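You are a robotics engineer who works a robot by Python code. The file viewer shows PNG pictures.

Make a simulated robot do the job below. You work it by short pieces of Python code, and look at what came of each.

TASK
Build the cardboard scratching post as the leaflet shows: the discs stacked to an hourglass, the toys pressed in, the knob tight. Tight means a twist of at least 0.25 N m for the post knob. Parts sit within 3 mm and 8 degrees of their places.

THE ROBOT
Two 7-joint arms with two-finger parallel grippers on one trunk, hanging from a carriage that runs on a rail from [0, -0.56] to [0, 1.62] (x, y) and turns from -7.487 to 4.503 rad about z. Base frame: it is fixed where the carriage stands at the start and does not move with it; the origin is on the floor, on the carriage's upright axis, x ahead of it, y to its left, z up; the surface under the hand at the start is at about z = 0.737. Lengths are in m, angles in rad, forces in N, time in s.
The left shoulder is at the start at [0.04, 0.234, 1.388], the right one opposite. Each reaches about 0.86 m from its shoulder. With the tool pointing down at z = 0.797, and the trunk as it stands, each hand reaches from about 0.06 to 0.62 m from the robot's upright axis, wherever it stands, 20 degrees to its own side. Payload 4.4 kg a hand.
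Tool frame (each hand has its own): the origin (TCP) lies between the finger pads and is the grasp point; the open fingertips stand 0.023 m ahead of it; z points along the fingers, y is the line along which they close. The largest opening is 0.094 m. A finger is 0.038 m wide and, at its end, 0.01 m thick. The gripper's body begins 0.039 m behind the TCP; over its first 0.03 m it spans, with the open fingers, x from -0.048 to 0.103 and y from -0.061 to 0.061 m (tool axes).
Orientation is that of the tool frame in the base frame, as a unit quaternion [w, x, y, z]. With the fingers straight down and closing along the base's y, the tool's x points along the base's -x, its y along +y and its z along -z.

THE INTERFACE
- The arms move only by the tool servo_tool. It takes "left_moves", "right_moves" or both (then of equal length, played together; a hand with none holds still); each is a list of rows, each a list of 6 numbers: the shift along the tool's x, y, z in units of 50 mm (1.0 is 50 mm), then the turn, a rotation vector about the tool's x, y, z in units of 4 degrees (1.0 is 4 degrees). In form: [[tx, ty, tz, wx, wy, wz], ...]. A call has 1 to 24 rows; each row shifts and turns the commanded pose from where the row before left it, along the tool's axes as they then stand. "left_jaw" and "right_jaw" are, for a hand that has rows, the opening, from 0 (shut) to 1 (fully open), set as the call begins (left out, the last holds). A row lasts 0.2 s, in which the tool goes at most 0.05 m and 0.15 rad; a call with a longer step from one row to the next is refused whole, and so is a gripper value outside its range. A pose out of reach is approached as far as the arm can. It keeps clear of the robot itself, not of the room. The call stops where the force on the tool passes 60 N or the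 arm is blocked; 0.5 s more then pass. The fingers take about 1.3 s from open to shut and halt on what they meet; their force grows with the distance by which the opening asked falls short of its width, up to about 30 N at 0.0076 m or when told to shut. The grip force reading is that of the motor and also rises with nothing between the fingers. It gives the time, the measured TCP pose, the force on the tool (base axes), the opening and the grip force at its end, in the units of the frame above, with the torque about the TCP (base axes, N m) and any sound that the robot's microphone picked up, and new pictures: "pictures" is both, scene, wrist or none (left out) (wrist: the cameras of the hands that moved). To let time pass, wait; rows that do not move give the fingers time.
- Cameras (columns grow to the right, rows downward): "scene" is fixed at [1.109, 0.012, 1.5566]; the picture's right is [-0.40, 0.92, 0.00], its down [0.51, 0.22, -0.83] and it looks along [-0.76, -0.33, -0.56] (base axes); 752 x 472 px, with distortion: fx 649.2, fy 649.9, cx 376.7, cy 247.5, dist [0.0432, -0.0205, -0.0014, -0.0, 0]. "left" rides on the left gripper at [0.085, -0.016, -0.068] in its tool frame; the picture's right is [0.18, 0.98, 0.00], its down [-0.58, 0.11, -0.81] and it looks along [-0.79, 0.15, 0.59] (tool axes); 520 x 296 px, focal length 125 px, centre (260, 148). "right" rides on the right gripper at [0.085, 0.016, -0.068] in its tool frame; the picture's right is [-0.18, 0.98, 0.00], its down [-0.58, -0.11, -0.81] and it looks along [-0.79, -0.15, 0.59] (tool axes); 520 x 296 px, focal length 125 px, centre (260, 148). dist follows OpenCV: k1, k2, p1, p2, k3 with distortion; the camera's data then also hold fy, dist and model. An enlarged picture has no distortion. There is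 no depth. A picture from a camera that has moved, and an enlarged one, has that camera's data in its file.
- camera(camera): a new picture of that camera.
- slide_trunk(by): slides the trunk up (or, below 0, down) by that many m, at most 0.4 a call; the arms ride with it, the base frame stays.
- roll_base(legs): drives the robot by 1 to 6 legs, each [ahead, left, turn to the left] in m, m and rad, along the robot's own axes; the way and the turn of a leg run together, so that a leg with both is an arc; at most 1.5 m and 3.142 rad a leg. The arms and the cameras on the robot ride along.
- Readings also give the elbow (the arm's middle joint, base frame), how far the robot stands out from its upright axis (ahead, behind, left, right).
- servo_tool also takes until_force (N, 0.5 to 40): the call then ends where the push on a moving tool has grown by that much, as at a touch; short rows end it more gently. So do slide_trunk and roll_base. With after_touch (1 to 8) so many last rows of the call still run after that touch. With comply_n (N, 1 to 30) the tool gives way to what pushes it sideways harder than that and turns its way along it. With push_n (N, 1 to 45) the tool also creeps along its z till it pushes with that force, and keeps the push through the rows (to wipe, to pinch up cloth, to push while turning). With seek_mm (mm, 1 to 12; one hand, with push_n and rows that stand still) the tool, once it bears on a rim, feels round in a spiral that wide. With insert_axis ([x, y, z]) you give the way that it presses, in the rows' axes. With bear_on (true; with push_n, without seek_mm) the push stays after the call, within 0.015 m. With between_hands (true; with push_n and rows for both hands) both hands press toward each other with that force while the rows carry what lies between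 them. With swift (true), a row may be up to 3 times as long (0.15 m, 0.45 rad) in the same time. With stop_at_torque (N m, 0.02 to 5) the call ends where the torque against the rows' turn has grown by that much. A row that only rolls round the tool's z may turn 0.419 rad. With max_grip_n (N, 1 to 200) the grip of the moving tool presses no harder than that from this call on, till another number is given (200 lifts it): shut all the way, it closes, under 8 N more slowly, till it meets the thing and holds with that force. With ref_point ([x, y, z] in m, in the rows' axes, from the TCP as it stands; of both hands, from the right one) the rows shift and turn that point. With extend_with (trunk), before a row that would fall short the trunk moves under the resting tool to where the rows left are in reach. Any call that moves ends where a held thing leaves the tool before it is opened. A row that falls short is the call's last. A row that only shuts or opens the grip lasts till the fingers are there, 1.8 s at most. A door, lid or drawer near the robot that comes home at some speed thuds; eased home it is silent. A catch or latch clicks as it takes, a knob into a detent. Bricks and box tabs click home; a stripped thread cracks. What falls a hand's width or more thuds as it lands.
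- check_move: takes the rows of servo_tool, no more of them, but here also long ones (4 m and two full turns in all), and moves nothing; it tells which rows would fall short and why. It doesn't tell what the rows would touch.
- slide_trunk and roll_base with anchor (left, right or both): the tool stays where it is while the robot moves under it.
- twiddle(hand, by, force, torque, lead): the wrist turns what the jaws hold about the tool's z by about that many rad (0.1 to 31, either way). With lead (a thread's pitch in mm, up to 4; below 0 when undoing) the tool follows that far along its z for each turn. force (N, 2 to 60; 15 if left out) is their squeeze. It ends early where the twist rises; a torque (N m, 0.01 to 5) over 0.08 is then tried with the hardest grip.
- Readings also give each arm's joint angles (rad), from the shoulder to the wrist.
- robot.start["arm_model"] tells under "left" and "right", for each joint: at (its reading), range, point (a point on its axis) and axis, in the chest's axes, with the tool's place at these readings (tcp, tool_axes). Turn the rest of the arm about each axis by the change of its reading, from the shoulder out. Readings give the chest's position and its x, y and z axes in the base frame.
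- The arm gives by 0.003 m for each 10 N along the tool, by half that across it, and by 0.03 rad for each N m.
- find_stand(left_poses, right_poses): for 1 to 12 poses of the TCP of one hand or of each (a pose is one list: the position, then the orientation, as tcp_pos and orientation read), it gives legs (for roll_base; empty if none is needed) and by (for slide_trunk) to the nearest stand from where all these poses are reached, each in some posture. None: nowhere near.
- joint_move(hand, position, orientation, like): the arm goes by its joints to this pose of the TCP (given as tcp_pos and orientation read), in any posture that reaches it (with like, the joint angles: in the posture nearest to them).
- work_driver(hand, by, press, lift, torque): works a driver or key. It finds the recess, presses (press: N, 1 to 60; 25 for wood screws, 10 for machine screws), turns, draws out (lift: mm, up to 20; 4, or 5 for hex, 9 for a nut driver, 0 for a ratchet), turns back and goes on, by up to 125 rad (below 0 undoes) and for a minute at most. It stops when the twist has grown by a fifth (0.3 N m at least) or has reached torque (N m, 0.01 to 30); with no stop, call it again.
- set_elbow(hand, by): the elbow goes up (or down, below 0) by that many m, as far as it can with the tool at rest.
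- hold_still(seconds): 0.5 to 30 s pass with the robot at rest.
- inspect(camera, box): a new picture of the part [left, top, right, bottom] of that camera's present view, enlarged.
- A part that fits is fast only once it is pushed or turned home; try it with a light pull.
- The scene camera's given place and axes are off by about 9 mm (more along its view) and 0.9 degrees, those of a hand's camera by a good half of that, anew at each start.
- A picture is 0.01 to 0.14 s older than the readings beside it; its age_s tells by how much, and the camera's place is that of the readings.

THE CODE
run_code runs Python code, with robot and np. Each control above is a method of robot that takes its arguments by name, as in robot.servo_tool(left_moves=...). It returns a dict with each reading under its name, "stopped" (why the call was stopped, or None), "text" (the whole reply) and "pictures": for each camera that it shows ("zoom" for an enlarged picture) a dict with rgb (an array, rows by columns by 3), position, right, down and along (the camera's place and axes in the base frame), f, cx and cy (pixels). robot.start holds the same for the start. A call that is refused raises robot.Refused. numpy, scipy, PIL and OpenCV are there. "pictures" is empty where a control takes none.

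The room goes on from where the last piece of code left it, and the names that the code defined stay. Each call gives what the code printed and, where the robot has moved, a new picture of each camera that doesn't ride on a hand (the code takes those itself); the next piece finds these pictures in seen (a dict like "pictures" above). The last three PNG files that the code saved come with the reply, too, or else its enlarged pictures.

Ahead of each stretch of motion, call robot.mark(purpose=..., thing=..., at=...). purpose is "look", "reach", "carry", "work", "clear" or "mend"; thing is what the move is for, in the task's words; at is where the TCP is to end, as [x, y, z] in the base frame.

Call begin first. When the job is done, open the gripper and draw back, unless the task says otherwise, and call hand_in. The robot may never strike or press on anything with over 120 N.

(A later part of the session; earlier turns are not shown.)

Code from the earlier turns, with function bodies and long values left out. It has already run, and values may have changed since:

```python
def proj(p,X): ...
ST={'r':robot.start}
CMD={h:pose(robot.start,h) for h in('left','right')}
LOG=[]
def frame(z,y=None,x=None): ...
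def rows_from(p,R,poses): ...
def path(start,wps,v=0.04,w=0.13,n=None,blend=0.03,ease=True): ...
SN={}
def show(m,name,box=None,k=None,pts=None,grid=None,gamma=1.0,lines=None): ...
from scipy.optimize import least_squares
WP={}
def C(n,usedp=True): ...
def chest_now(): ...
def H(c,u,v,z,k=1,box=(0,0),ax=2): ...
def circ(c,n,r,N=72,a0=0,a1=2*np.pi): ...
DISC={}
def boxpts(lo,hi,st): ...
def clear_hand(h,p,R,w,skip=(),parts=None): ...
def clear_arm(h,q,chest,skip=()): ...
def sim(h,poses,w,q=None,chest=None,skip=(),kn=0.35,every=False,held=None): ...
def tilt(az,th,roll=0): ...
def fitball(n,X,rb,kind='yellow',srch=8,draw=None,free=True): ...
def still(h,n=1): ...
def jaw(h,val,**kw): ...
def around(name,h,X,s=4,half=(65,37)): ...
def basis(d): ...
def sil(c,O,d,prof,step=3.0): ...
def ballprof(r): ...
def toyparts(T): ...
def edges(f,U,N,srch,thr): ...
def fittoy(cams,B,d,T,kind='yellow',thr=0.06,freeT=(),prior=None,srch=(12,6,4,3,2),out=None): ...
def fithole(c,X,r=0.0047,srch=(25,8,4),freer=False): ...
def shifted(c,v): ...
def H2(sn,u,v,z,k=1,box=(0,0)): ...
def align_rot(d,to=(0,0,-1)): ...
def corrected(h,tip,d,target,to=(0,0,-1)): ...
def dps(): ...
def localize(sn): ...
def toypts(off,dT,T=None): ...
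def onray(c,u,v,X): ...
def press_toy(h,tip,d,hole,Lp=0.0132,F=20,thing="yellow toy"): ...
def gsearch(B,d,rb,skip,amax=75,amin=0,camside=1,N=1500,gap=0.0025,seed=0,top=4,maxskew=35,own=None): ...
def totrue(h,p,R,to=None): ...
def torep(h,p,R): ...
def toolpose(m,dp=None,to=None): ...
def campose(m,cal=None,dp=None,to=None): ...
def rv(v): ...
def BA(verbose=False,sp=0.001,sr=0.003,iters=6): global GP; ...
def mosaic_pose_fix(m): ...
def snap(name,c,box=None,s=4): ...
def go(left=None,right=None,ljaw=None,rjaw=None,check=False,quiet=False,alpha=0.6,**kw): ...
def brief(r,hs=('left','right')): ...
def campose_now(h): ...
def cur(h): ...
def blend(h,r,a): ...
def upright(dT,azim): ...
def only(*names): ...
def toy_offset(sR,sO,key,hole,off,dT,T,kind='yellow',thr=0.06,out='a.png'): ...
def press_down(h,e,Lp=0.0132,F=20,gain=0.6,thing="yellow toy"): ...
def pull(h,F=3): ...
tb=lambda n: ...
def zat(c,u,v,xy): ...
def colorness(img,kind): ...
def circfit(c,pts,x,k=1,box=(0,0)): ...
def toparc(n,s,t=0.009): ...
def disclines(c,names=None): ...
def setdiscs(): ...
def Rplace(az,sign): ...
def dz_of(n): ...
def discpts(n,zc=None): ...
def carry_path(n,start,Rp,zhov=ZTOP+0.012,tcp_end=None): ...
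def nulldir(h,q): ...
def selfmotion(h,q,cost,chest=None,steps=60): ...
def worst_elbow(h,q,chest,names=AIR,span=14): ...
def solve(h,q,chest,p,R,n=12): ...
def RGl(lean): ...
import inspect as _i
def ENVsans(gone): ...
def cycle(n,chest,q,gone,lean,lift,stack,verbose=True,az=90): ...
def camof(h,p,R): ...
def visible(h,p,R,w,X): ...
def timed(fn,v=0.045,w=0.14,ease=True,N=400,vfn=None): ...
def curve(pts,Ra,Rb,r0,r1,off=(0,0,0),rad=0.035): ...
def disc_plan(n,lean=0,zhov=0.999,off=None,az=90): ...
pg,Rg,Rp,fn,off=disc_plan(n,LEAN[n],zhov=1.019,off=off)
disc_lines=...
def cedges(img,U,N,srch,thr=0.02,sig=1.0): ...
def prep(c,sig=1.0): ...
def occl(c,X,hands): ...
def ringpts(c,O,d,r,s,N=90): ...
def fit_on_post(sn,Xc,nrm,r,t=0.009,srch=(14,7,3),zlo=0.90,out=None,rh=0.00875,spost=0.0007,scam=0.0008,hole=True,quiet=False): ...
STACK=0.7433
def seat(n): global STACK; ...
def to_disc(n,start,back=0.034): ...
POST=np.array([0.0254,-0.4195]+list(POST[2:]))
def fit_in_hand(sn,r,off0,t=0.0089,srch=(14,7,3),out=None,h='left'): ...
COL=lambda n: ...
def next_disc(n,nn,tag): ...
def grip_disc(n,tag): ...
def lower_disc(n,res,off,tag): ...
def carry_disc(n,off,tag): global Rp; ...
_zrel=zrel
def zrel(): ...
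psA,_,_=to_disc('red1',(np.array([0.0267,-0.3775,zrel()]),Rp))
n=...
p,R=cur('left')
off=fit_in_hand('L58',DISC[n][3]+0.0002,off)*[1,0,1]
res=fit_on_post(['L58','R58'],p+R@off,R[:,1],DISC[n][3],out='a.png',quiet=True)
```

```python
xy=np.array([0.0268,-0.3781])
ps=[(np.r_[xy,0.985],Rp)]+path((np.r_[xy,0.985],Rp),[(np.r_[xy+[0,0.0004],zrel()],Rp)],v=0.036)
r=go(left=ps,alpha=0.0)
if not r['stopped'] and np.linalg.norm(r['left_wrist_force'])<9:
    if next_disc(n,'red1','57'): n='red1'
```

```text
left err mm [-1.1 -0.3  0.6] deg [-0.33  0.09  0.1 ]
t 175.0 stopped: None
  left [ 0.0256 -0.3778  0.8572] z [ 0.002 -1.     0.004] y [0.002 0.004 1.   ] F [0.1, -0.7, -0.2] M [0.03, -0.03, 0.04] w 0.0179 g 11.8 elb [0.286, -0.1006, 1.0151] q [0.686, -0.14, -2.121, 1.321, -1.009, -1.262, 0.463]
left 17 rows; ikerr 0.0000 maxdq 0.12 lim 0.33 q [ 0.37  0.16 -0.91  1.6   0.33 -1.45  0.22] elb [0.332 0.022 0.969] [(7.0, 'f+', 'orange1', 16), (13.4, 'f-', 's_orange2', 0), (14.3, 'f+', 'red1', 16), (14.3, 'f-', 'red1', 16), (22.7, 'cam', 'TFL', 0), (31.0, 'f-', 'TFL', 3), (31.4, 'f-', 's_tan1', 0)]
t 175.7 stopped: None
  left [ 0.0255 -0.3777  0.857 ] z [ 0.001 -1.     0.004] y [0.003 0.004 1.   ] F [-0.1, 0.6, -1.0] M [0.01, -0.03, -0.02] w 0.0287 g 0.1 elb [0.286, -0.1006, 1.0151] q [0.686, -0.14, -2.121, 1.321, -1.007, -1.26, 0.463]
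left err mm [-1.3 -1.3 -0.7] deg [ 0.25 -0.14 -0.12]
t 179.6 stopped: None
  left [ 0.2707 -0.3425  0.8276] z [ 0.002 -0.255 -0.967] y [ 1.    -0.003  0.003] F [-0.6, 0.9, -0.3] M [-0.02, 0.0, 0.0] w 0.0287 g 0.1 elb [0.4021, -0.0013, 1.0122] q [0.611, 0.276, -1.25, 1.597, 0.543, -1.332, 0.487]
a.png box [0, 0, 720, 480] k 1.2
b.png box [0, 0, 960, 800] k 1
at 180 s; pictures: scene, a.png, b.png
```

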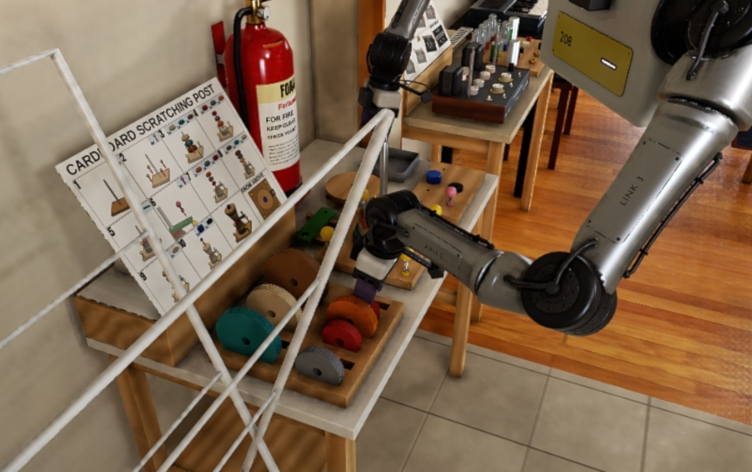

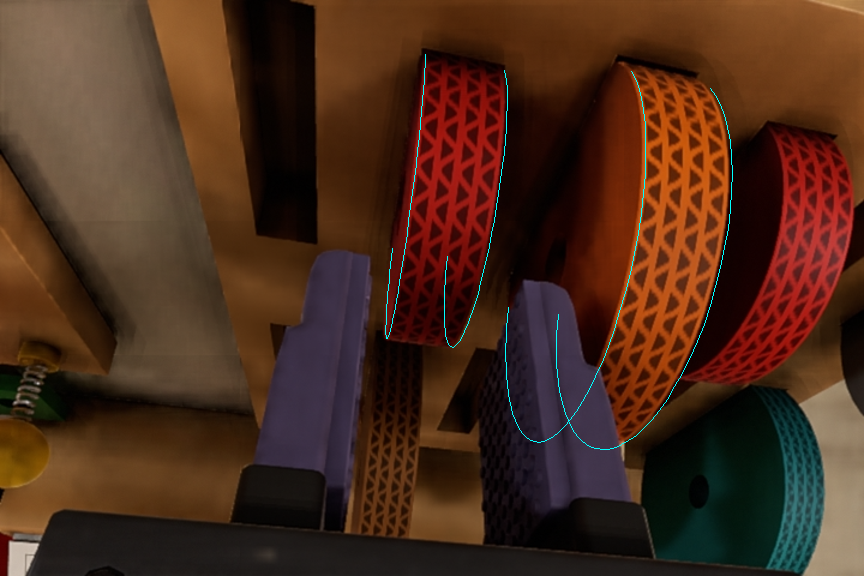

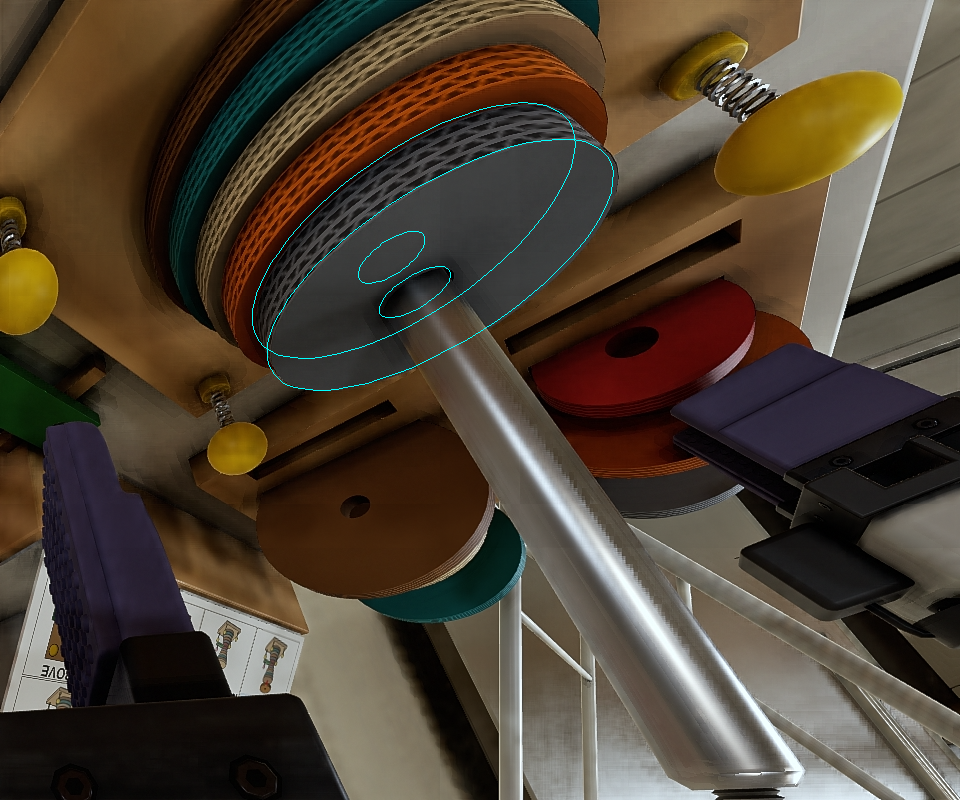

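```python
exec(_i.getsource(lower_disc).replace('0.85*','0.68*').replace('until_force=6','until_force=8'))
off=grip_disc(n,'L59')
if off is not None and abs(ST['r']['left_gripper_width']-0.0178)<0.001:
    res=carry_disc(n,off,'60')
```

```text
left err mm [-0.6  1.2  1.9] deg [ 0.05  0.36 -0.09]
t 180.4 stopped: None
  left [ 0.2718 -0.3477  0.7988] z [-0.007 -0.259 -0.966] y [ 1.    -0.002 -0.007] F [-0.2, -0.4, -0.2] M [-0.03, -0.02, -0.03] w 0.0287 g 0.1 elb [0.3922, -0.0068, 1.0053] q [0.592, 0.246, -1.255, 1.487, 0.532, -1.244, 0.45]
t 181.7 stopped: None
  left [ 0.2719 -0.3474  0.7989] z [-0.004 -0.267 -0.964] y [ 1.    -0.003 -0.004] F [-0.7, -0.2, 0.1] M [0.0, 0.03, -0.03] w 0.0177 g 12.2 elb [0.3882, -0.0062, 1.0049] q [0.59, 0.248, -1.255, 1.491, 0.524, -1.239, 0.454]
in hand [-0.0035  0.0011  0.0403] tilt -0.016 dr -0.12 n 32 58 med 0.39
b.png box [0, 0, 640, 800] k 1
left 17 rows; ikerr 0.0000 maxdq 0.12 lim 0.40 q [ 0.54  0.01 -1.64  1.83 -0.92 -1.08 -0.21] elb [ 0.306 -0.046  0.987] [(3.1, 'held', 'rack', 0), (9.1, 'f-', 'post', 16), (11.8, 'f+', 'orange1', 0), (24.2, 'held', 'orange1', 0), (26.7, 'held', 'post', 16), (28.4, 'f+', 'post', 16), (30.8, 'held', 'table', 0)]
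left err mm [-0.2 -1.  -0.4] deg [-0.39 -0.09  0.41]
t 185.6 stopped: None
  left [ 0.0282 -0.3806  1.0202] z [ 0.007 -1.     0.006] y [-0.003  0.006  1.   ] F [-1.2, 0.1, 0.6] M [-0.02, 0.01, 0.0] w 0.0177 g 11.9 elb [0.3397, -0.1479, 1.0816] q [0.955, -0.108, -2.016, 1.827, -0.714, -1.44, 0.141]
disc-post mm [1.82 0.61] z 1.0185 nrm [-0.002  0.003  1.   ] shift [ 2.3  1.6 -0.9] post [ 0.5 -0. ] dr,dt,drh,drp [ 0.17 -0.19  0.28 -0.42] cams [-0.4 -0.4  0.3 -0.5  0.3 -0.3]
at 186 s; pictures: scene, b.png, a.png
```

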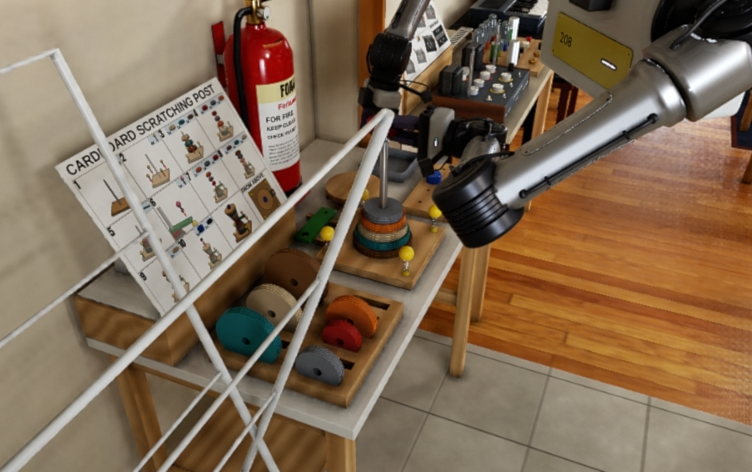

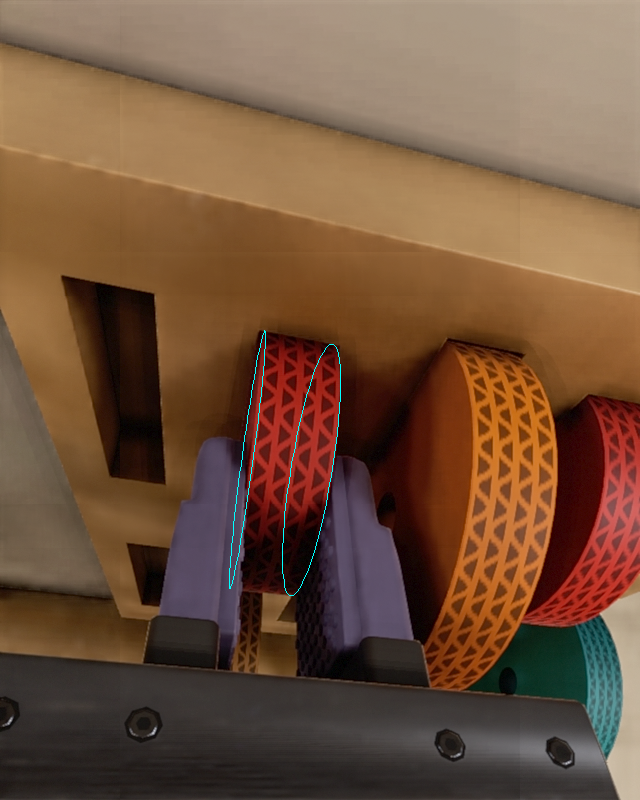

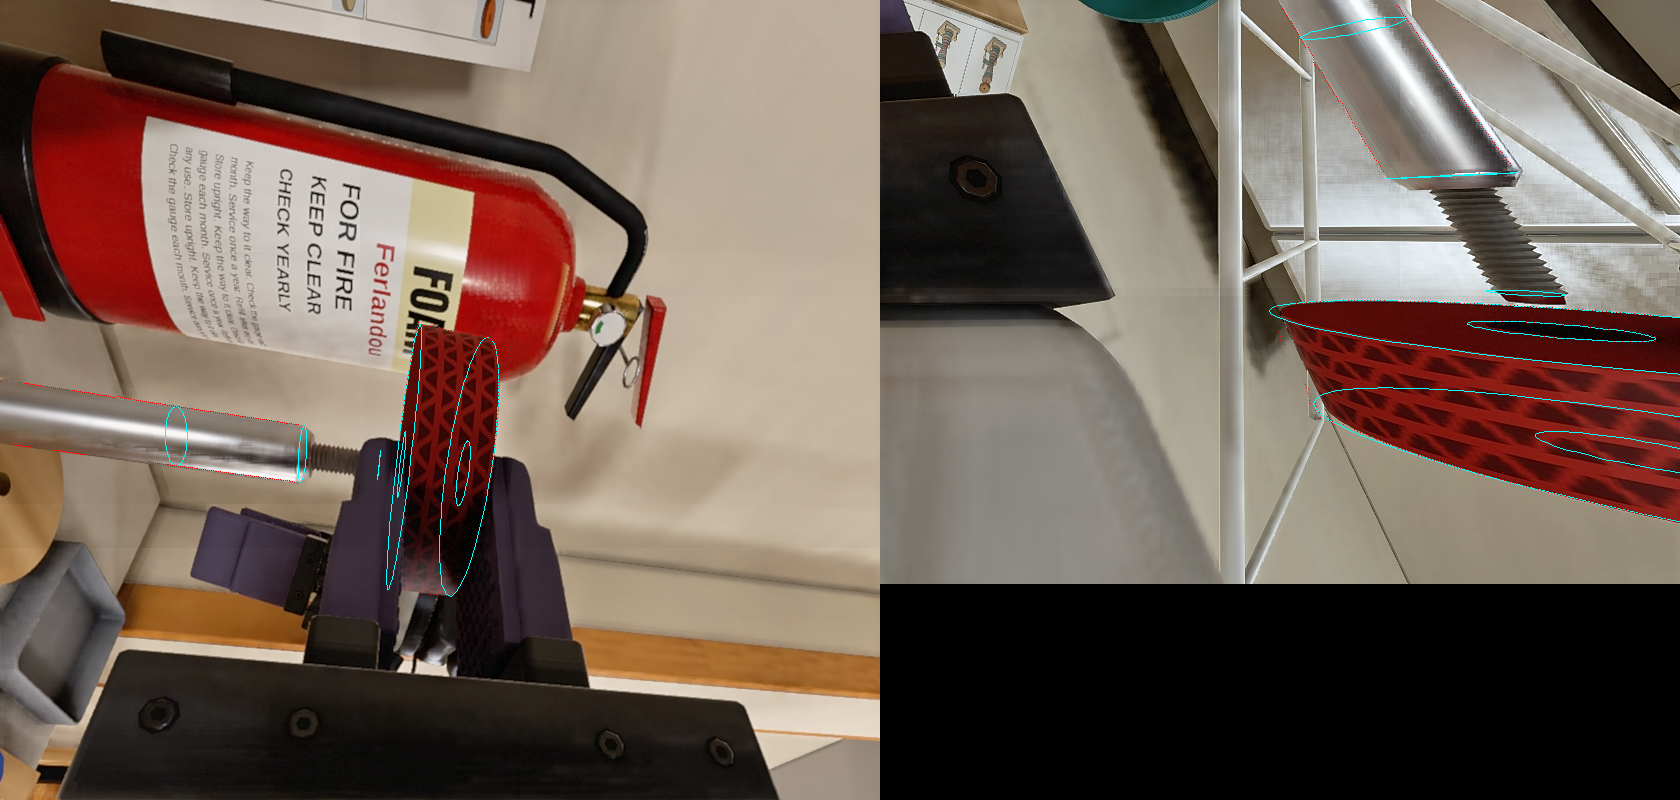

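```python
O,d,P,x=res; res=(O+[0,0.0007,0],d,P,x)
print([(round(d*1000,1),a,b) for d,a,b in clear_hand('left',np.array([0.0275,-0.380,zrel()]),Rp,0.03,skip=[n])[:3]])
ok=lower_disc(n,res,off,'60'); print(ok)
around('R61','right',[0.0,-0.589,0.735],s=6,half=(60,36)); c=C('R61')
gs,gb=WP['gs'],WP['gb']; print(gs,gb)
rect=lambda x0,x1,y0,y1,z: np.array([[x0,y0,z],[x1,y0,z],[x1,y1,z],[x0,y1,z],[x0,y0,z]])
show('R61','a.png',lines=[proj(c,rect(-0.055,0.084,-0.609,-0.570,0.740)),proj(c,circ(gs,[0,0,1],0.0045)),proj(c,circ(gb,[0,0,1],0.0087))],gamma=0.6)
```

```text
[(4.5, 'f-', 's_grey1'), (7.8, 'f+', 'post'), (7.8, 'f-', 'post')]
in hand [-0.0021 -0.0001  0.0395] tilt 0.004 dr 0.16 n 32 61 med 0.29
left err mm [-0.1  0.5 -0.9] deg [-0.04  0.19 -0.36]
t 187.4 stopped: None
  left [ 0.0274 -0.3803  0.9848] z [-0.008 -1.     0.001] y [0.003 0.001 1.   ] F [-1.7, 0.2, 0.4] M [-0.06, 0.02, -0.08] w 0.0177 g 11.6 elb [0.3361, -0.1421, 1.0726] q [0.916, -0.11, -2.058, 1.744, -0.759, -1.401, 0.209]
xy [ 0.0276 -0.3808] [ 0.0282 -0.3797]
left err mm [-0.5  0.4 -1. ] deg [0.15 0.14 0.  ]
t 188.9 stopped: None
  left [ 0.0267 -0.3795  0.8644] z [ 0.001 -1.    -0.003] y [ 0.003 -0.003  1.   ] F [0.5, -2.3, -0.1] M [-0.01, -0.01, 0.06] w 0.0177 g 11.9 elb [0.2941, -0.1094, 1.024] q [0.723, -0.14, -2.136, 1.358, -0.963, -1.278, 0.452]
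True
[-0.0367 -0.5888  0.7406] [ 0.0653 -0.5887  0.7407]
a.png box [0, 0, 720, 433] k 1.9444
at 189 s; pictures: scene, a.png
```

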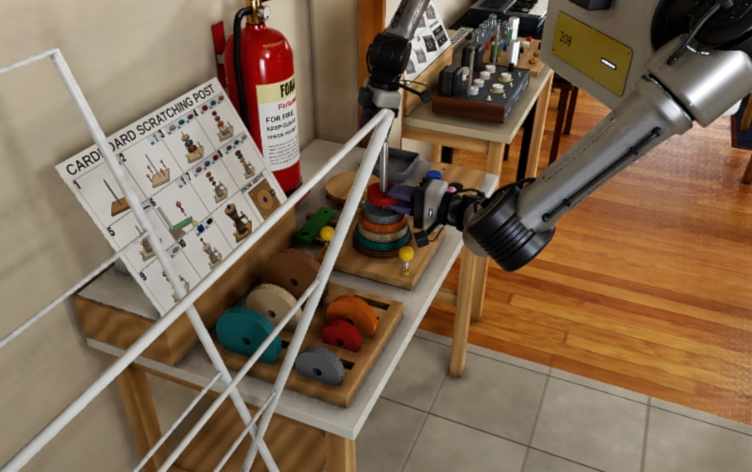

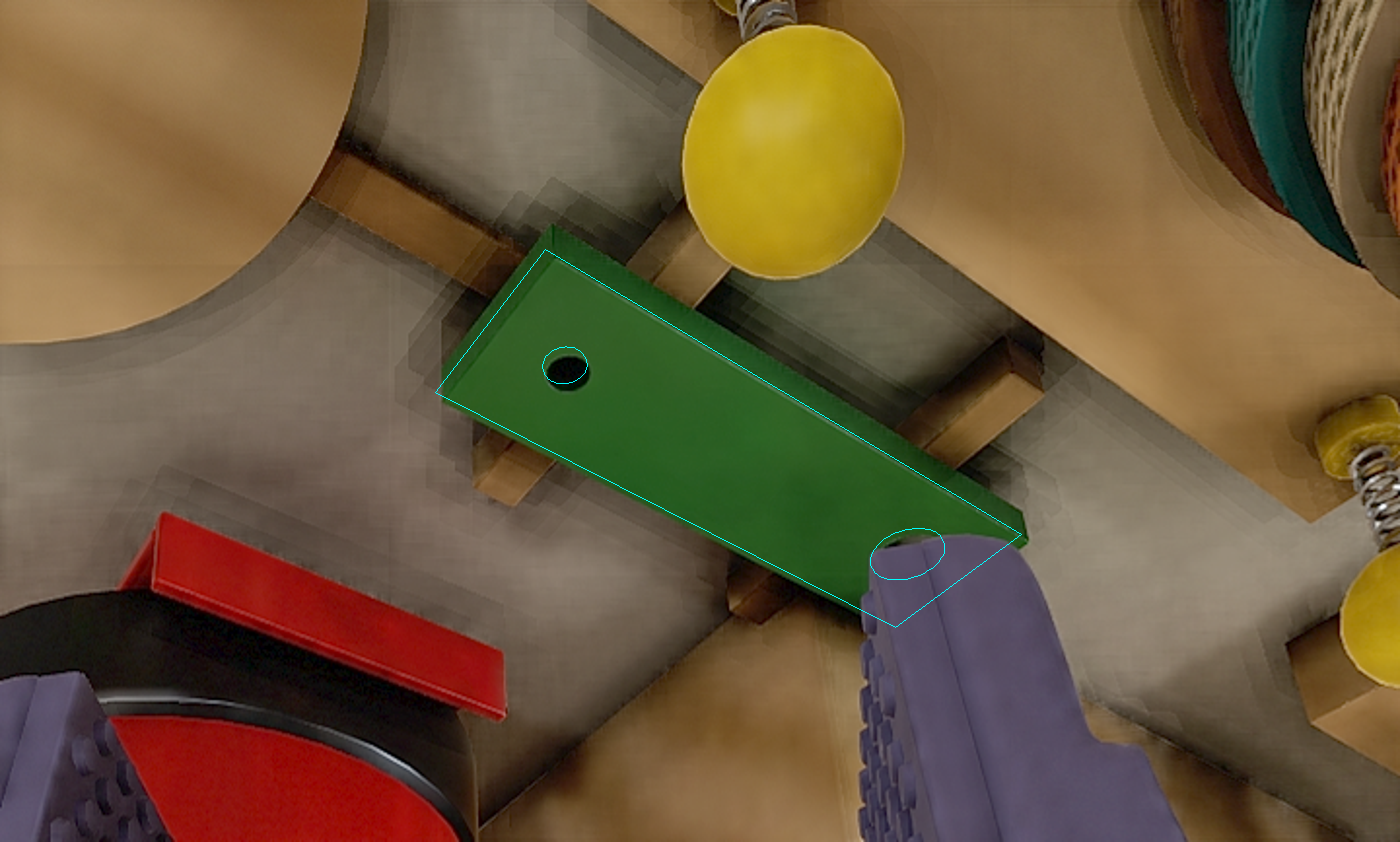

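```python
for u,v in[(476,485),(515,505),(655,285),(695,308),(1008,372),(1043,392),(920,447),(955,468),(728,608),(760,622)]: print(H(c,u,v,0.7288,1.9444).round(4))
for u,v in[(553,258),(447,403),(1027,545),(568,373)]: print('top',H(c,u,v,0.7407,1.9444).round(4))
D0g=frame([0,0,-1],x=[-1,0,0]); print(D0g)
for gx in(-0.015,0.0,0.005):
    pg=np.array([gx,-0.5895,0.7535])
    print(gx,[(round(d*1000,1),a,b) for d,a,b in clear_hand('right',pg,D0g,0.056)[:6]])
    pp=np.array([POST[0]-(0.0653-gx),POST[1],0.8513+0.012+0.0128])
    q,e,el=solve('right',ST['r']['right_joint angles'],chest_now(),pp+[0,0,0.15],D0g); print('  top q',q.round(2),el.round(3))
    q,e,el=solve('right',q,chest_now(),pp,D0g)
    print('  placed',[(round(d*1000,1),a,b) for d,a,b in sorted(clear_hand('right',pp,D0g,0.05)+clear_arm('right',q,chest_now()))[:5]],q.round(2))
```

```text
[-0.0276 -0.6351  0.7288]
[-0.0162 -0.6355  0.7288]
[-0.0264 -0.5713  0.7288]
[-0.016  -0.571   0.7288]
[ 0.0522 -0.5465  0.7288]
[ 0.0633 -0.5458  0.7288]
[ 0.0523 -0.5712  0.7288]
[ 0.0643 -0.5711  0.7288]
[ 0.0519 -0.6357  0.7288]
[ 0.063  -0.6353  0.7288]
top [-0.0532 -0.5703  0.7407]
top [-0.0519 -0.6096  0.7407]
top [ 0.0874 -0.5711  0.7407]
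top [-0.0352 -0.5899  0.7407]
[[-1.  0.  0.]
 [ 0.  1.  0.]
 [ 0.  0. -1.]]
-0.015 [(6.5, 'f-', 'green'), (10.5, 'f+', 'green'), (11.7, 'f+', 'table'), (11.7, 'f-', 'table'), (20.6, 'f+', 'base'), (25.6, 'body', 'TBR')]
  top q [ 0.68  1.32 -1.09  2.48  1.15 -1.49  0.25] [-0.373 -0.475  1.226]
  placed [(24.6, 'box', 'post'), (25.2, 'f+', 's_grey1'), (25.2, 'f-', 's_grey1'), (32.4, 'neck', 'post'), (34.7, 'wrist', 'post')] [ 0.4   1.16 -1.17  2.2   0.8  -1.28  0.19]
0.0 [(6.5, 'f-', 'green'), (10.5, 'f+', 'green'), (11.7, 'f+', 'table'), (11.7, 'f-', 'table'), (12.0, 'box', 'leaflet'), (17.3, 'box', 'stand')]
  top q [ 0.63  1.26 -1.01  2.48  1.14 -1.56  0.27] [-0.361 -0.478  1.205]
  placed [(9.7, 'box', 'post'), (17.4, 'neck', 'post'), (19.8, 'f+', 's_grey1'), (19.8, 'f-', 's_grey1'), (21.9, 'wrist', 'post')] [ 0.43  1.12 -1.17  2.19  0.81 -1.31  0.2 ]
0.005 [(6.5, 'f-', 'green'), (7.0, 'box', 'leaflet'), (10.5, 'f+', 'green'), (11.7, 'f+', 'table'), (11.7, 'f-', 'table'), (14.3, 'box', 'stand')]
  top q [ 0.64  1.24 -1.02  2.47  1.14 -1.57  0.27] [-0.356 -0.48   1.202]
  placed [(4.8, 'box', 'post'), (12.4, 'neck', 'post'), (17.8, 'wrist', 'post'), (19.8, 'f+', 's_grey1'), (19.8, 'f-', 's_grey1')] [ 0.44  1.11 -1.18  2.19  0.81 -1.32  0.2 ]
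at 189 s; pictures: none, as the robot has not moved
```

```python
GX=-0.015; pgG=np.array([GX,-0.5895,0.7538]); GB=np.array([0.0660,-0.5895,0.7407]); GS=np.array([-0.0360,-0.5895,0.7407])
offG=D0g.T@(GB-[0,0,0.006]-pgG); print(offG)
phG=pgG+[0,0,0.035]
psR1=timed(curve([CMD['right'][0],phG+[-0.012,0.005,0.085],phG],CMD['right'][1],D0g,0,0.05))
q=sim('right',psR1+[(pgG,D0g)],0.056)
cG=GB-[0,0,0.006]
fnG=curve([cG,cG+[-0.008,0.003,0.09],[0.032,-0.475,1.03],[POST[0],POST[1],1.035],[POST[0],POST[1],1.016]],D0g,D0g,0,0,offG)
psR2=timed(fnG)
greenpts=lambda off: boxpts([-0.020,-0.0195,-0.006],[0.119,0.0195,0.006],0.004)+off
q=sim('right',psR2,0.039,q=q,skip=['green'],held=greenpts(offG),every=True)
pe=psR2[-1][0]; psR3=[(np.r_[pe[:2],z],D0g) for z in(0.98,0.92,0.88)]
print(robot.check_move(right_moves=rows_from(*CMD['right'],psR1[1::2]+[(pgG,D0g)]+psR2+psR3))['text'])
RS=Rplace(75,1)
for az in(70,75,80):
  for y in(-0.398,-0.403):
    for x_ in(-0.032,-0.038):
        print(az,x_,y,[(round(d*1000,1),a,b) for d,a,b in clear_hand('left',np.array([x_,y,0.8573]),Rplace(az,1),0.022,skip=[n])[:4]])
```

```text
[-0.081   0.      0.0191]
right 9 rows; ikerr 0.0000 maxdq 0.21 lim 0.34 q [ 0.61  0.88 -1.26  1.36  1.05 -1.02 -0.34] elb [-0.26  -0.475  1.099] [(6.5, 'f-', 'green', 8), (10.5, 'f+', 'green', 8), (12.0, 'f+', 'table', 8), (12.0, 'f-', 'table', 8), (20.6, 'f+', 'base', 8), (25.7, 'body', 'TBR', 8), (27.0, 'box', 'leaflet', 8)]
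0 [-0.017 -0.589  0.78 ] [ 0.61  0.92 -1.23  1.45  1.05 -1.07 -0.31] [-0.274 -0.478  1.111] 0.0 [(-0.017, 'held', 'leaflet'), (0.012, 'held', 'stand')]
1 [-0.021 -0.586  0.822] [ 0.63  1.   -1.2   1.59  1.06 -1.15 -0.27] [-0.293 -0.483  1.133] 0.0 [(0.006, 'held', 'leaflet'), (0.014, 'held', 'stand')]
2 [-0.026 -0.575  0.863] [ 0.64  1.07 -1.17  1.73  1.08 -1.21 -0.21] [-0.313 -0.485  1.153] 0.0 [(0.036, 'held', 'leaflet'), (0.038, 'held', 'stand')]
3 [-0.03  -0.555  0.901] [ 0.65  1.14 -1.15  1.88  1.09 -1.28 -0.14] [-0.33  -0.484  1.172] 0.0 [(0.065, 'f+', 's_orange2'), (0.069, 'f+', 's_grey1')]
4 [-0.035 -0.535  0.939] [ 0.66  1.2  -1.12  2.02  1.12 -1.34 -0.08] [-0.345 -0.483  1.19 ] 0.0 [(0.065, 'body', 'post'), (0.081, 'held', 's_grey1')]
5 [-0.04  -0.514  0.977] [ 0.68  1.26 -1.09  2.15  1.15 -1.4  -0.02] [-0.358 -0.481  1.208] 0.0 [(0.057, 'body', 'post'), (0.068, 'held', 'post')]
6 [-0.045 -0.494  1.014] [ 0.71  1.3  -1.05  2.26  1.21 -1.46  0.04] [-0.368 -0.479  1.224] 0.0 [(0.048, 'held', 'post'), (0.06, 'f+', 'post')]
7 [-0.05  -0.465  1.045] [ 0.72  1.34 -1.02  2.39  1.25 -1.51  0.13] [-0.375 -0.477  1.236] 0.0 [(0.028, 'held', 'post'), (0.056, 'f+', 'post')]
8 [-0.055 -0.424  1.05 ] [ 0.91  1.32 -1.24  2.39  1.29 -1.48  0.17] [-0.363 -0.487  1.244] 0.0317 [(0.021, 'held', 'post'), (0.063, 'f+', 'post')]
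9 [-0.056 -0.42   1.035] [ 1.05  1.32 -1.45  2.39  1.25 -1.41  0.2 ] [-0.359 -0.491  1.252] 0.0303 [(0.006, 'held', 'post'), (0.059, 'f+', 'post')]
right 10 rows; ikerr 0.0371 maxdq 0.23 lim 0.13 q [ 1.05  1.32 -1.45  2.39  1.25 -1.41  0.2 ] elb [-0.359 -0.491  1.252] [(-17.1, 'held', 'leaflet', 0), (6.0, 'held', 'post', 9), (11.9, 'held', 'stand', 0), (29.3, 'box', 'leaflet', 0), (30.8, 'body', 'TBR', 0), (33.3, 'f+', 'base', 0), (33.9, 'box', 'stand', 0)]
every row is in reach
70 -0.032 -0.398 [(1.3, 'f-', 's_grey1'), (6.1, 'body', 's_orange2'), (7.4, 'cam', 's_orange2'), (10.1, 'cam', 'TFL')]
70 -0.038 -0.398 [(4.2, 'cam', 's_orange2'), (5.9, 'body', 'TFR'), (7.0, 'f-', 's_grey1'), (8.6, 'body', 's_orange2')]
70 -0.032 -0.403 [(0.5, 'f-', 's_grey1'), (1.5, 'body', 's_orange2'), (3.4, 'cam', 's_orange2'), (7.5, 'body', 's_grey1')]
70 -0.038 -0.403 [(2.0, 'cam', 's_orange2'), (4.2, 'body', 's_orange2'), (5.3, 'f-', 's_grey1'), (5.9, 'cam', 's_grey1')]
75 -0.032 -0.398 [(1.1, 'f-', 's_grey1'), (6.6, 'body', 'TFR'), (8.1, 'cam', 'TFL'), (10.0, 'body', 's_orange2')]
75 -0.038 -0.398 [(2.4, 'body', 'TFR'), (6.8, 'f-', 's_grey1'), (10.0, 'cam', 's_orange2'), (10.1, 'cam', 'TFL')]
75 -0.032 -0.403 [(0.5, 'f-', 's_grey1'), (5.5, 'body', 's_orange2'), (7.7, 'body', 'TFR'), (8.3, 'cam', 's_orange2')]
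75 -0.038 -0.403 [(3.1, 'body', 'TFR'), (5.5, 'cam', 's_orange2'), (5.5, 'f-', 's_grey1'), (8.3, 'body', 's_orange2')]
80 -0.032 -0.398 [(0.5, 'f-', 's_grey1'), (2.8, 'body', 'TFR'), (11.5, 'cam', 'TFL'), (12.0, 'body', 's_tan1')]
80 -0.038 -0.398 [(-0.8, 'body', 'TFR'), (6.2, 'f-', 's_grey1'), (12.0, 'body', 's_tan1'), (15.0, 'cam', 'TFL')]
80 -0.032 -0.403 [(0.5, 'f-', 's_grey1'), (3.4, 'body', 'TFR'), (9.4, 'body', 's_orange2'), (10.9, 'cam', 'TFL')]
80 -0.038 -0.403 [(-0.0, 'body', 'TFR'), (5.3, 'f-', 's_grey1'), (11.1, 'cam', 's_orange2'), (12.0, 'body', 's_tan1')]
at 189 s; pictures: scene
```

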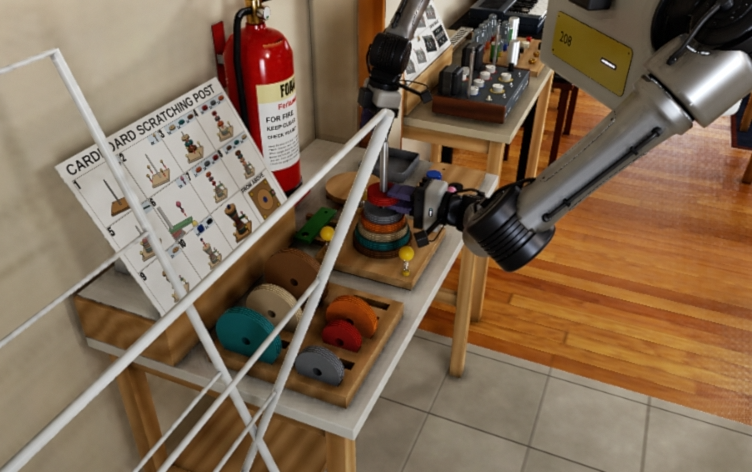

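```python
RS=Rplace(72,1); pS=np.array([-0.038,-0.397,0.8573]); pW=pS-RS[:,2]*0.082+[0,0,0.004]
p0=CMD['left'][0]
psL=timed(curve([p0,p0+[0,0.036,0],pW],CMD['left'][1],RS,0.03,0.0,rad=0.02),v=0.03)
sim('left',psL,0.03,skip=[n])
print(len(psL),len(psR1))
rr=robot.check_move(left_moves=rows_from(*CMD['left'],psL+[psL[-1]]*(len(psR1)-len(psL))),right_moves=rows_from(*CMD['right'],psR1)); print(rr['text'])
if 'every row is in reach' in rr['text']:
    robot.mark(purpose='clear',thing='red disc',at=[float(a) for a in pW])
    r=jaw('left',0.31); blend('left',r,0.5)
    robot.mark(purpose='reach',thing='green arm',at=[float(a) for a in pgG])
    r=go(left=psL,right=psR1,rjaw=0.60); seat(n)
    snap('R62','right',[130,0,390,200],s=4); c=C('R62')
    show('R62','a.png',lines=[proj(c,rect(-0.0535,0.0865,-0.6093,-0.5700,0.7407)),proj(c,circ(GS,[0,0,1],0.0045)),proj(c,circ(GB,[0,0,1],0.0087))],gamma=0.6)
    snap('L62','left',[60,0,460,222],s=3); c=C('L62'); show('L62','b.png',lines=disc_lines(c,np.r_[POST[:2],STACK-0.009],0.035),gamma=0.7)
```

```text
left 5 rows; ikerr 0.0000 maxdq 0.12 lim 0.31 q [ 0.53  0.04 -1.95  1.5  -1.32 -0.87  0.37] elb [ 0.31  -0.028  0.979] [(5.0, 'f-', 's_grey1', 0), (20.1, 'cam', 'TFL', 0), (21.9, 'f-', 's_orange2', 1), (22.1, 'f+', 'post', 0), (22.1, 'f-', 'post', 0), (33.3, 'f-', 'TFR', 4), (37.0, 'f-', 's_tan1', 4)]
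5 8
every row is in reach
t 189.6 stopped: None
  left [ 0.0267 -0.3795  0.8653] z [-0.002 -1.    -0.004] y [ 0.003 -0.004  1.   ] F [-0.9, 0.7, 0.3] M [-0.05, 0.0, -0.02] w 0.0285 g 0.1 elb [0.2941, -0.1094, 1.024] q [0.723, -0.14, -2.136, 1.365, -0.962, -1.278, 0.449]
left err mm [ 2.3 -0.1  0.6] deg [-0.15 -0.14  0.04]
right err mm [0.5 1.1 1.3] deg [0.11 0.22 0.18]
t 191.7 stopped: None
  left [-0.0113 -0.3195  0.8624] z [-0.309 -0.951  0.002] y [-0.002  0.003  1.   ] F [0.4, -0.1, -0.4] M [-0.02, -0.02, 0.0] w 0.0285 g 0.0 elb [0.3181, -0.0902, 1.0184] q [0.721, -0.061, -2.208, 1.503, -1.14, -1.105, 0.471]
  right [-0.0142 -0.5887  0.7903] z [-0.003  0.002 -1.   ] y [-0.004  1.     0.002] F [0.5, -0.5, -0.3] M [0.01, 0.03, 0.0] w 0.0562 g 0.0 elb [-0.2706, -0.4916, 1.1311] q [0.721, 0.951, -1.377, 1.48, 1.098, -1.037, -0.267]
a.png box [0, 0, 1040, 800] k 1.25
b.png box [0, 0, 1200, 666] k 1.1667
at 192 s; pictures: scene, a.png, b.png
```

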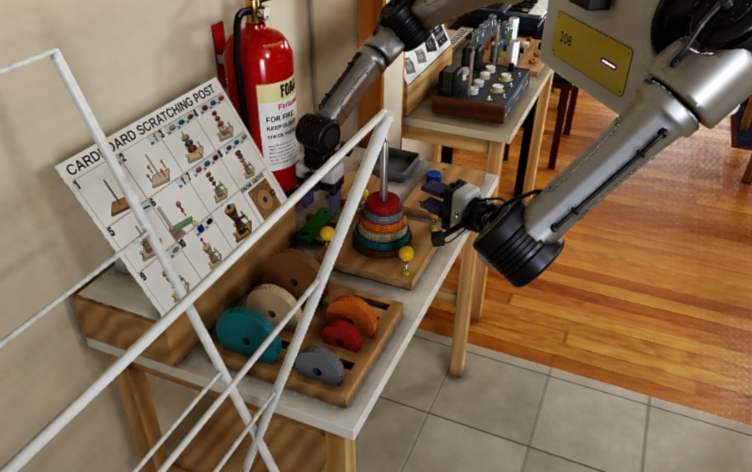

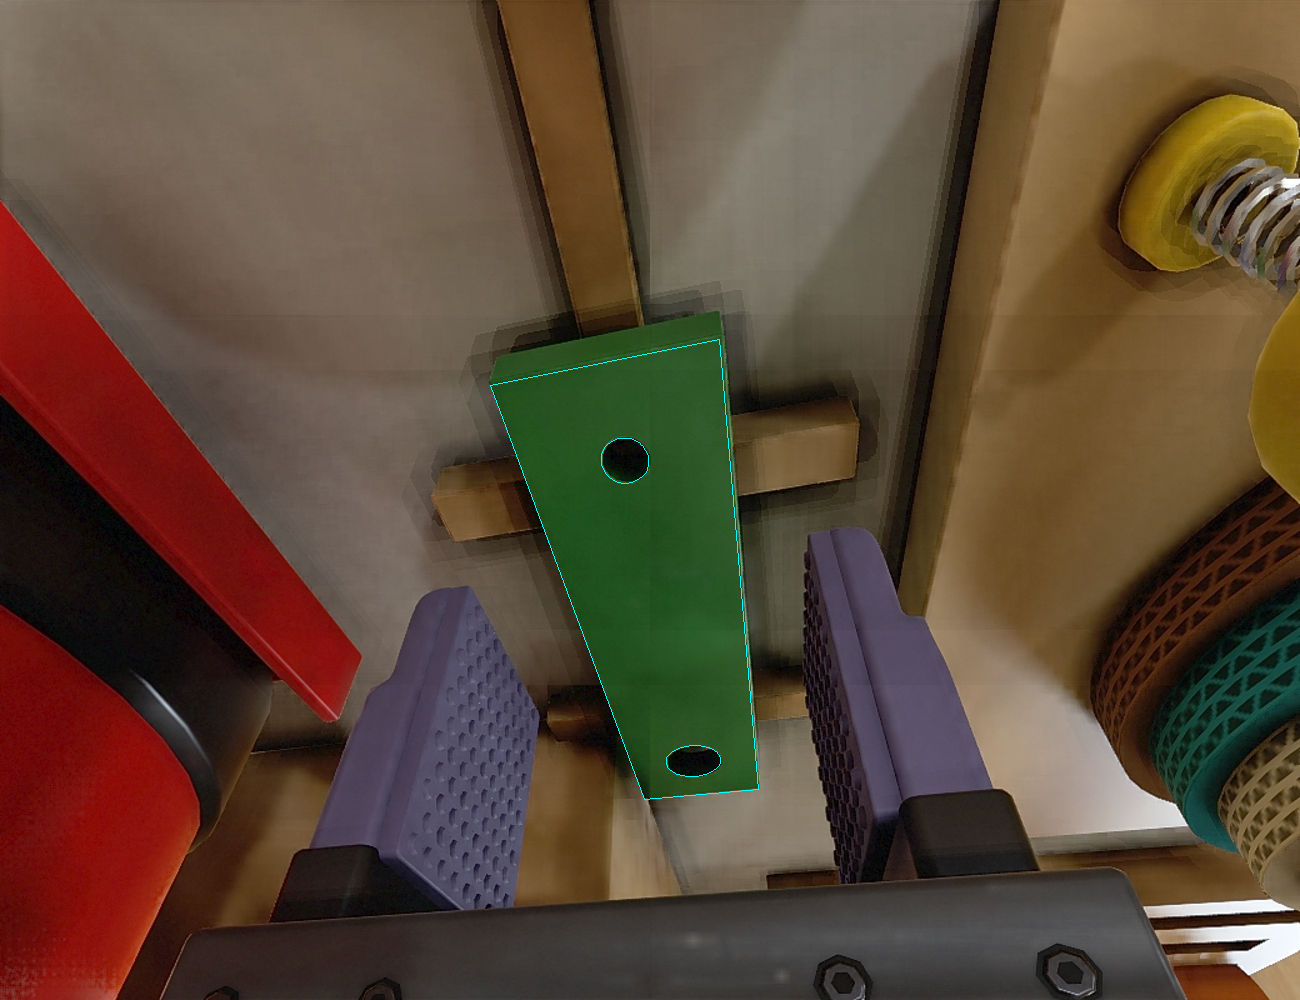

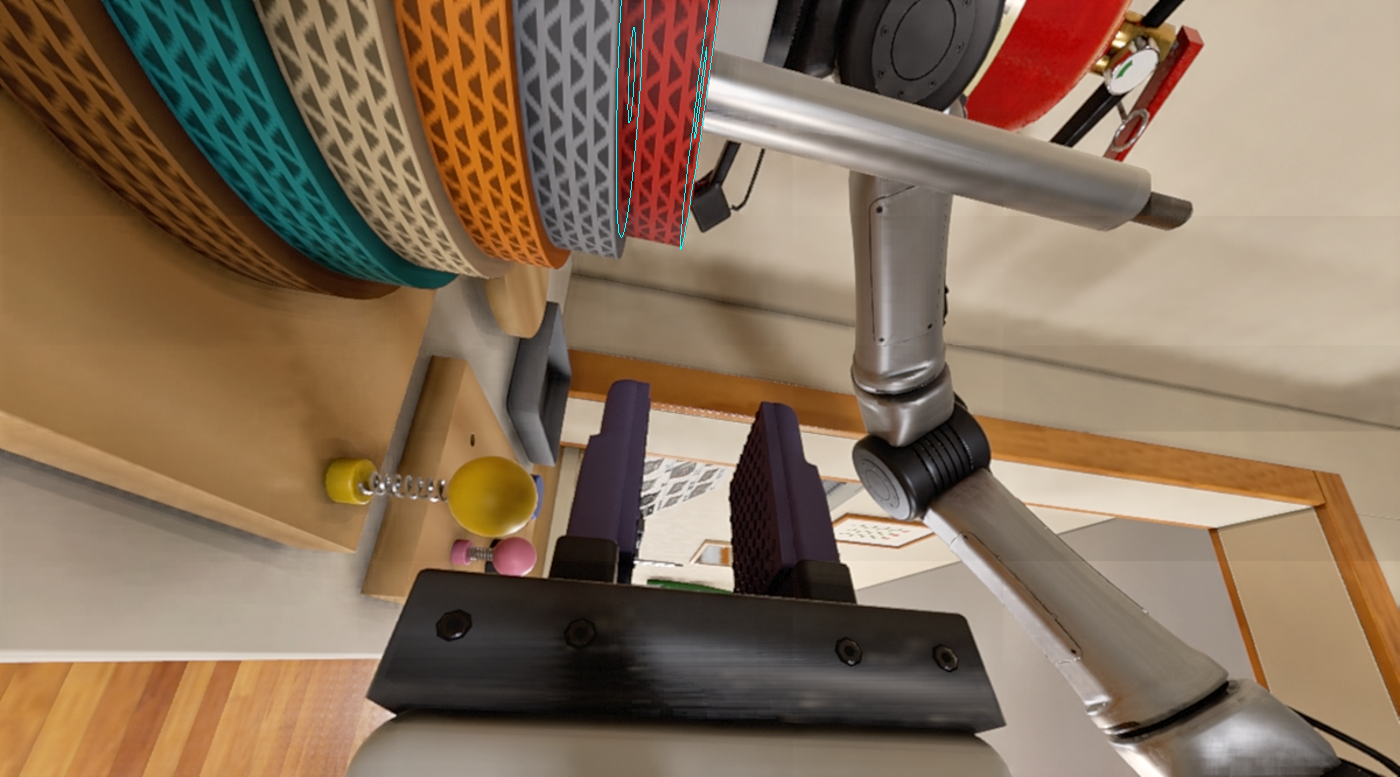

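```python
pgG=np.array([GX,-0.5896,0.7540])
r=go(right=[(pgG+[0,0,0.014],D0g),(pgG+[0,0,0.003],D0g),(pgG,D0g)])
r=jaw('right',0.0,max_grip_n=200)
snap('R63','right',[160,60,360,222],s=5); c=C('R63')
show('R63','a.png',lines=[proj(c,rect(-0.0535,0.0865,-0.6093,-0.5700,0.7407)),proj(c,circ(GS,[0,0,1],0.0045)),proj(c,circ(GB,[0,0,1],0.0087))],gamma=0.6)
```

```text
right err mm [-0.7 -0.6  0.8] deg [0.08 0.06 0.07]
t 192.5 stopped: None
  right [-0.0158 -0.5904  0.7552] z [-0.001  0.002 -1.   ] y [-0.002  1.     0.002] F [-0.4, 2.7, 6.8] M [-0.1, 0.07, 0.0] w 0.0555 g 0.1 elb [-0.2555, -0.4891, 1.1131] q [0.705, 0.892, -1.412, 1.361, 1.107, -0.963, -0.305]
t 193.6 stopped: None
  right [-0.0142 -0.5914  0.7551] z [ 0.001  0.004 -1.   ] y [0.    1.    0.004] F [0.6, -0.5, 3.8] M [0.04, 0.03, 0.03] w 0.039 g 30.3 elb [-0.2555, -0.4891, 1.1131] q [0.705, 0.892, -1.41, 1.36, 1.108, -0.963, -0.307]
a.png box [0, 0, 1000, 810] k 1.2346
at 194 s; pictures: scene, a.png
```

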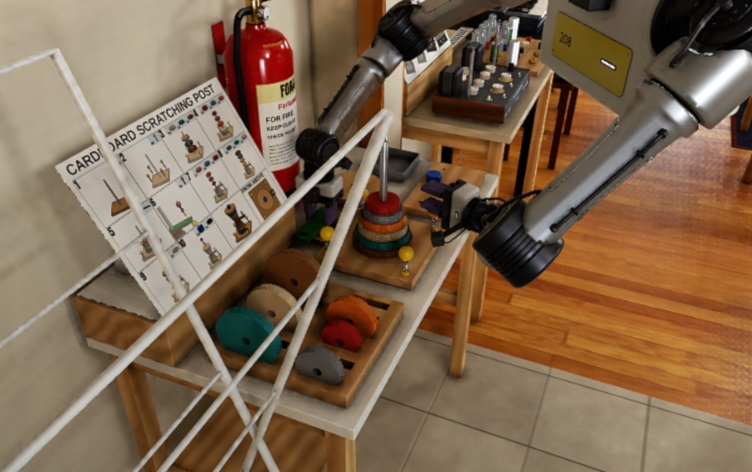

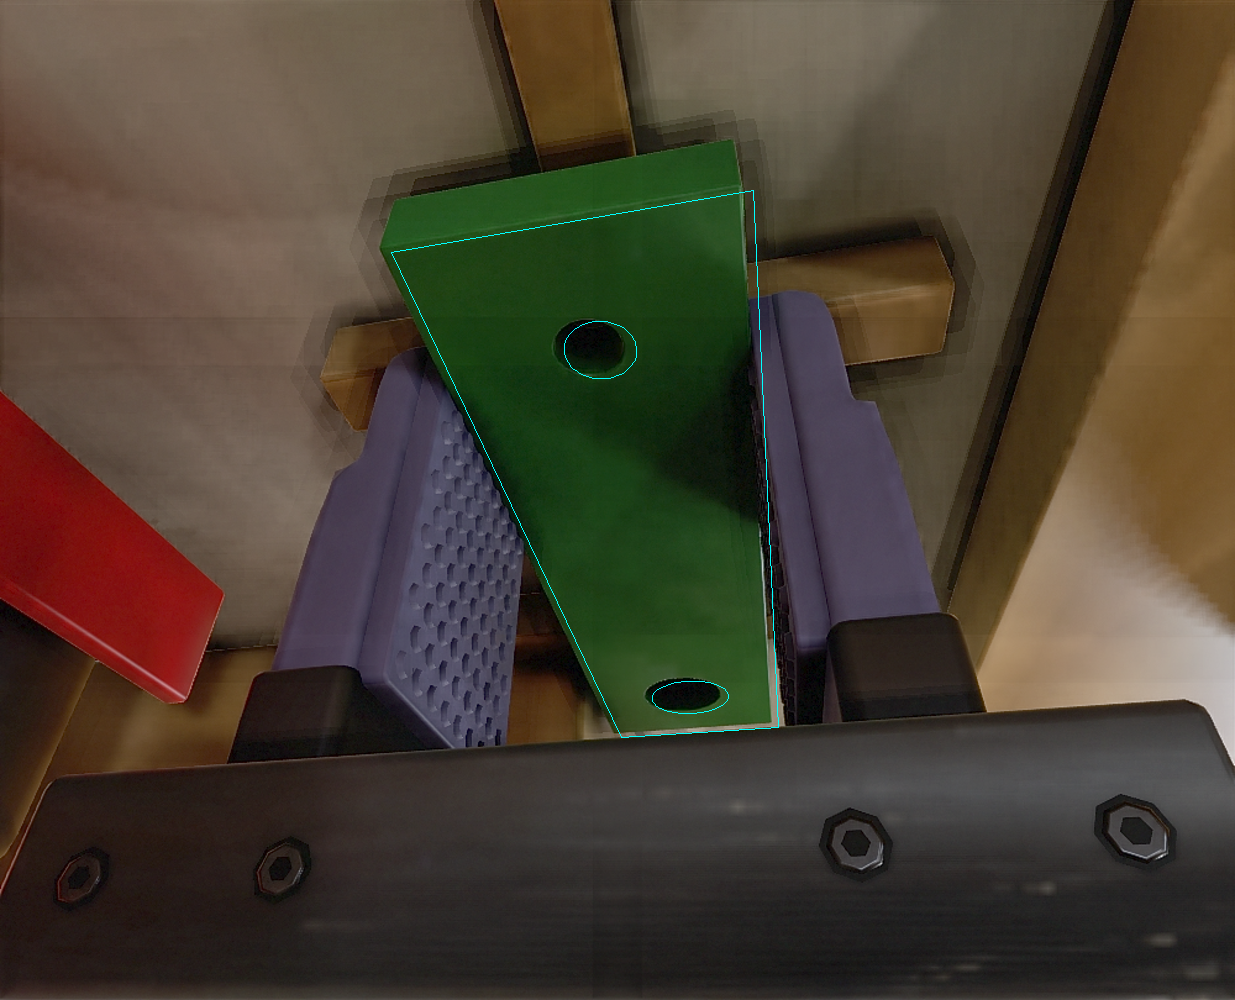

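```python
def plank_model(zf):
    """points and tangents on the face at height zf of the green arm; origin big hole, x to the small hole"""
    L=[];T=[];K=[]
    for k,(a,b) in enumerate([((-0.0205,-0.0196),(0.1195,-0.0196)),((-0.0205,0.0196),(0.1195,0.0196)),((-0.0205,-0.0196),(-0.0205,0.0196)),((0.1195,-0.0196),(0.1195,0.0196))]):
        a,b=np.array(a),np.array(b); m=int(np.linalg.norm(b-a)/0.002)
        for t in np.linspace(0.06,0.94,m): L.append(np.r_[a+t*(b-a),zf]); T.append(np.r_[(b-a)/np.linalg.norm(b-a),0]); K.append(k)
    for k,(cx,rr) in enumerate(((0,0.00865),(0.102,0.0045))):
        for t in np.linspace(0,2*np.pi,40,endpoint=False): L.append([cx+rr*np.cos(t),rr*np.sin(t),zf]); T.append([-np.sin(t),np.cos(t),0]); K.append(4+k)
    return np.array(L),np.array(T),np.array(K)
def fit_plank(sn,O,Rm,srch=(14,7,3),out=None,sg=(0.003,0.003,0.002,0.02,0.02,0.02),skipk=(),hands=None):
    """Rm: x to the small hole, z up; O: big hole, mid thickness"""
    c=C(sn); im=prep(c); x=np.zeros(6); sg=np.array(sg); up=np.sign((c['position']-O)@Rm[:,2]); L0,T0,K0=plank_model(0.006*up)
    hands=hands or [(h,*cur(h),ST['r'][h+'_gripper_width']) for h in('left','right')]
    mod=lambda x:(O+x[:3]-(rv(x[3:])@Rm-Rm)@[0.06,0,0],rv(x[3:])@Rm)
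    for sr in srch:
        o,Q=mod(x); X=o+L0@Q.T; U=proj(c,X); Tn=proj(c,X+1e-4*T0@Q.T)-U; Tn/=np.linalg.norm(Tn,axis=1)[:,None]; N=np.stack([Tn[:,1],-Tn[:,0]],1)
        E,ok=cedges(im,U,N,sr,0.008); ok&=~occl(c,X,hands)&~np.isin(K0,skipk); L,N,E,K=L0[ok],N[ok],E[ok],K0[ok]
        w0=np.array([min(1,np.sqrt(12/(K==k).sum())) for k in K])
        def raw(x): o,Q=mod(x); return ((proj(c,o+L@Q.T)-E)*N).sum(1)
        for it in range(6):
            W=w0/np.sqrt(1+(raw(x)/max(1,sr/4))**2) if it else w0/3
            x=least_squares(lambda x:np.r_[W*raw(x),x/sg],x,x_scale=sg,max_nfev=5).x
    o,Q=mod(x); print('plank',o.round(4),'x',Q[:,0].round(3),'z',Q[:,2].round(3),'small hole',(o+Q@[0.102,0,0.006]).round(4),[(int(k),int((K==k).sum()),float(np.median(np.abs(raw(x)[K==k])).round(2))) for k in np.unique(K)])
    if out: show(sn,out,lines=[proj(c,o+rect(-0.0205,0.1195,-0.0196,0.0196,z)@Q.T) for z in(0.006,-0.006)]+[proj(c,circ(o+Q@[cx,0,0.006*up],Q[:,2],rr)) for cx,rr in((0,0.00865),(0.102,0.0045))],gamma=0.6)
    return o,Q
RM0=frame([0,0,1],x=[-1,0,0])
o,Q=fit_plank('R63',GB-[0,0.001,0.006],RM0,out='a.png')
p,R=toolpose(SN['R63']); offG=R.T@(o-p); QG=R.T@Q; print(offG.round(4),QG.round(3))
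```

```text
plank [ 0.0652 -0.5913  0.7342] x [-1.     0.004  0.005] z [0.005 0.015 1.   ] small hole [-0.0368 -0.5908  0.7407] [(0, 5, 0.18), (1, 38, 0.14), (2, 1, 0.75), (3, 19, 0.47), (4, 26, 0.18), (5, 40, 1.07)]
a.png box [0, 0, 1000, 810] k 1.2346
[-0.0796 -0.0003  0.0191] [[ 1.     0.005 -0.003]
 [ 0.005 -1.     0.017]
 [-0.003 -0.017 -1.   ]]
at 194 s; pictures: a.png
```

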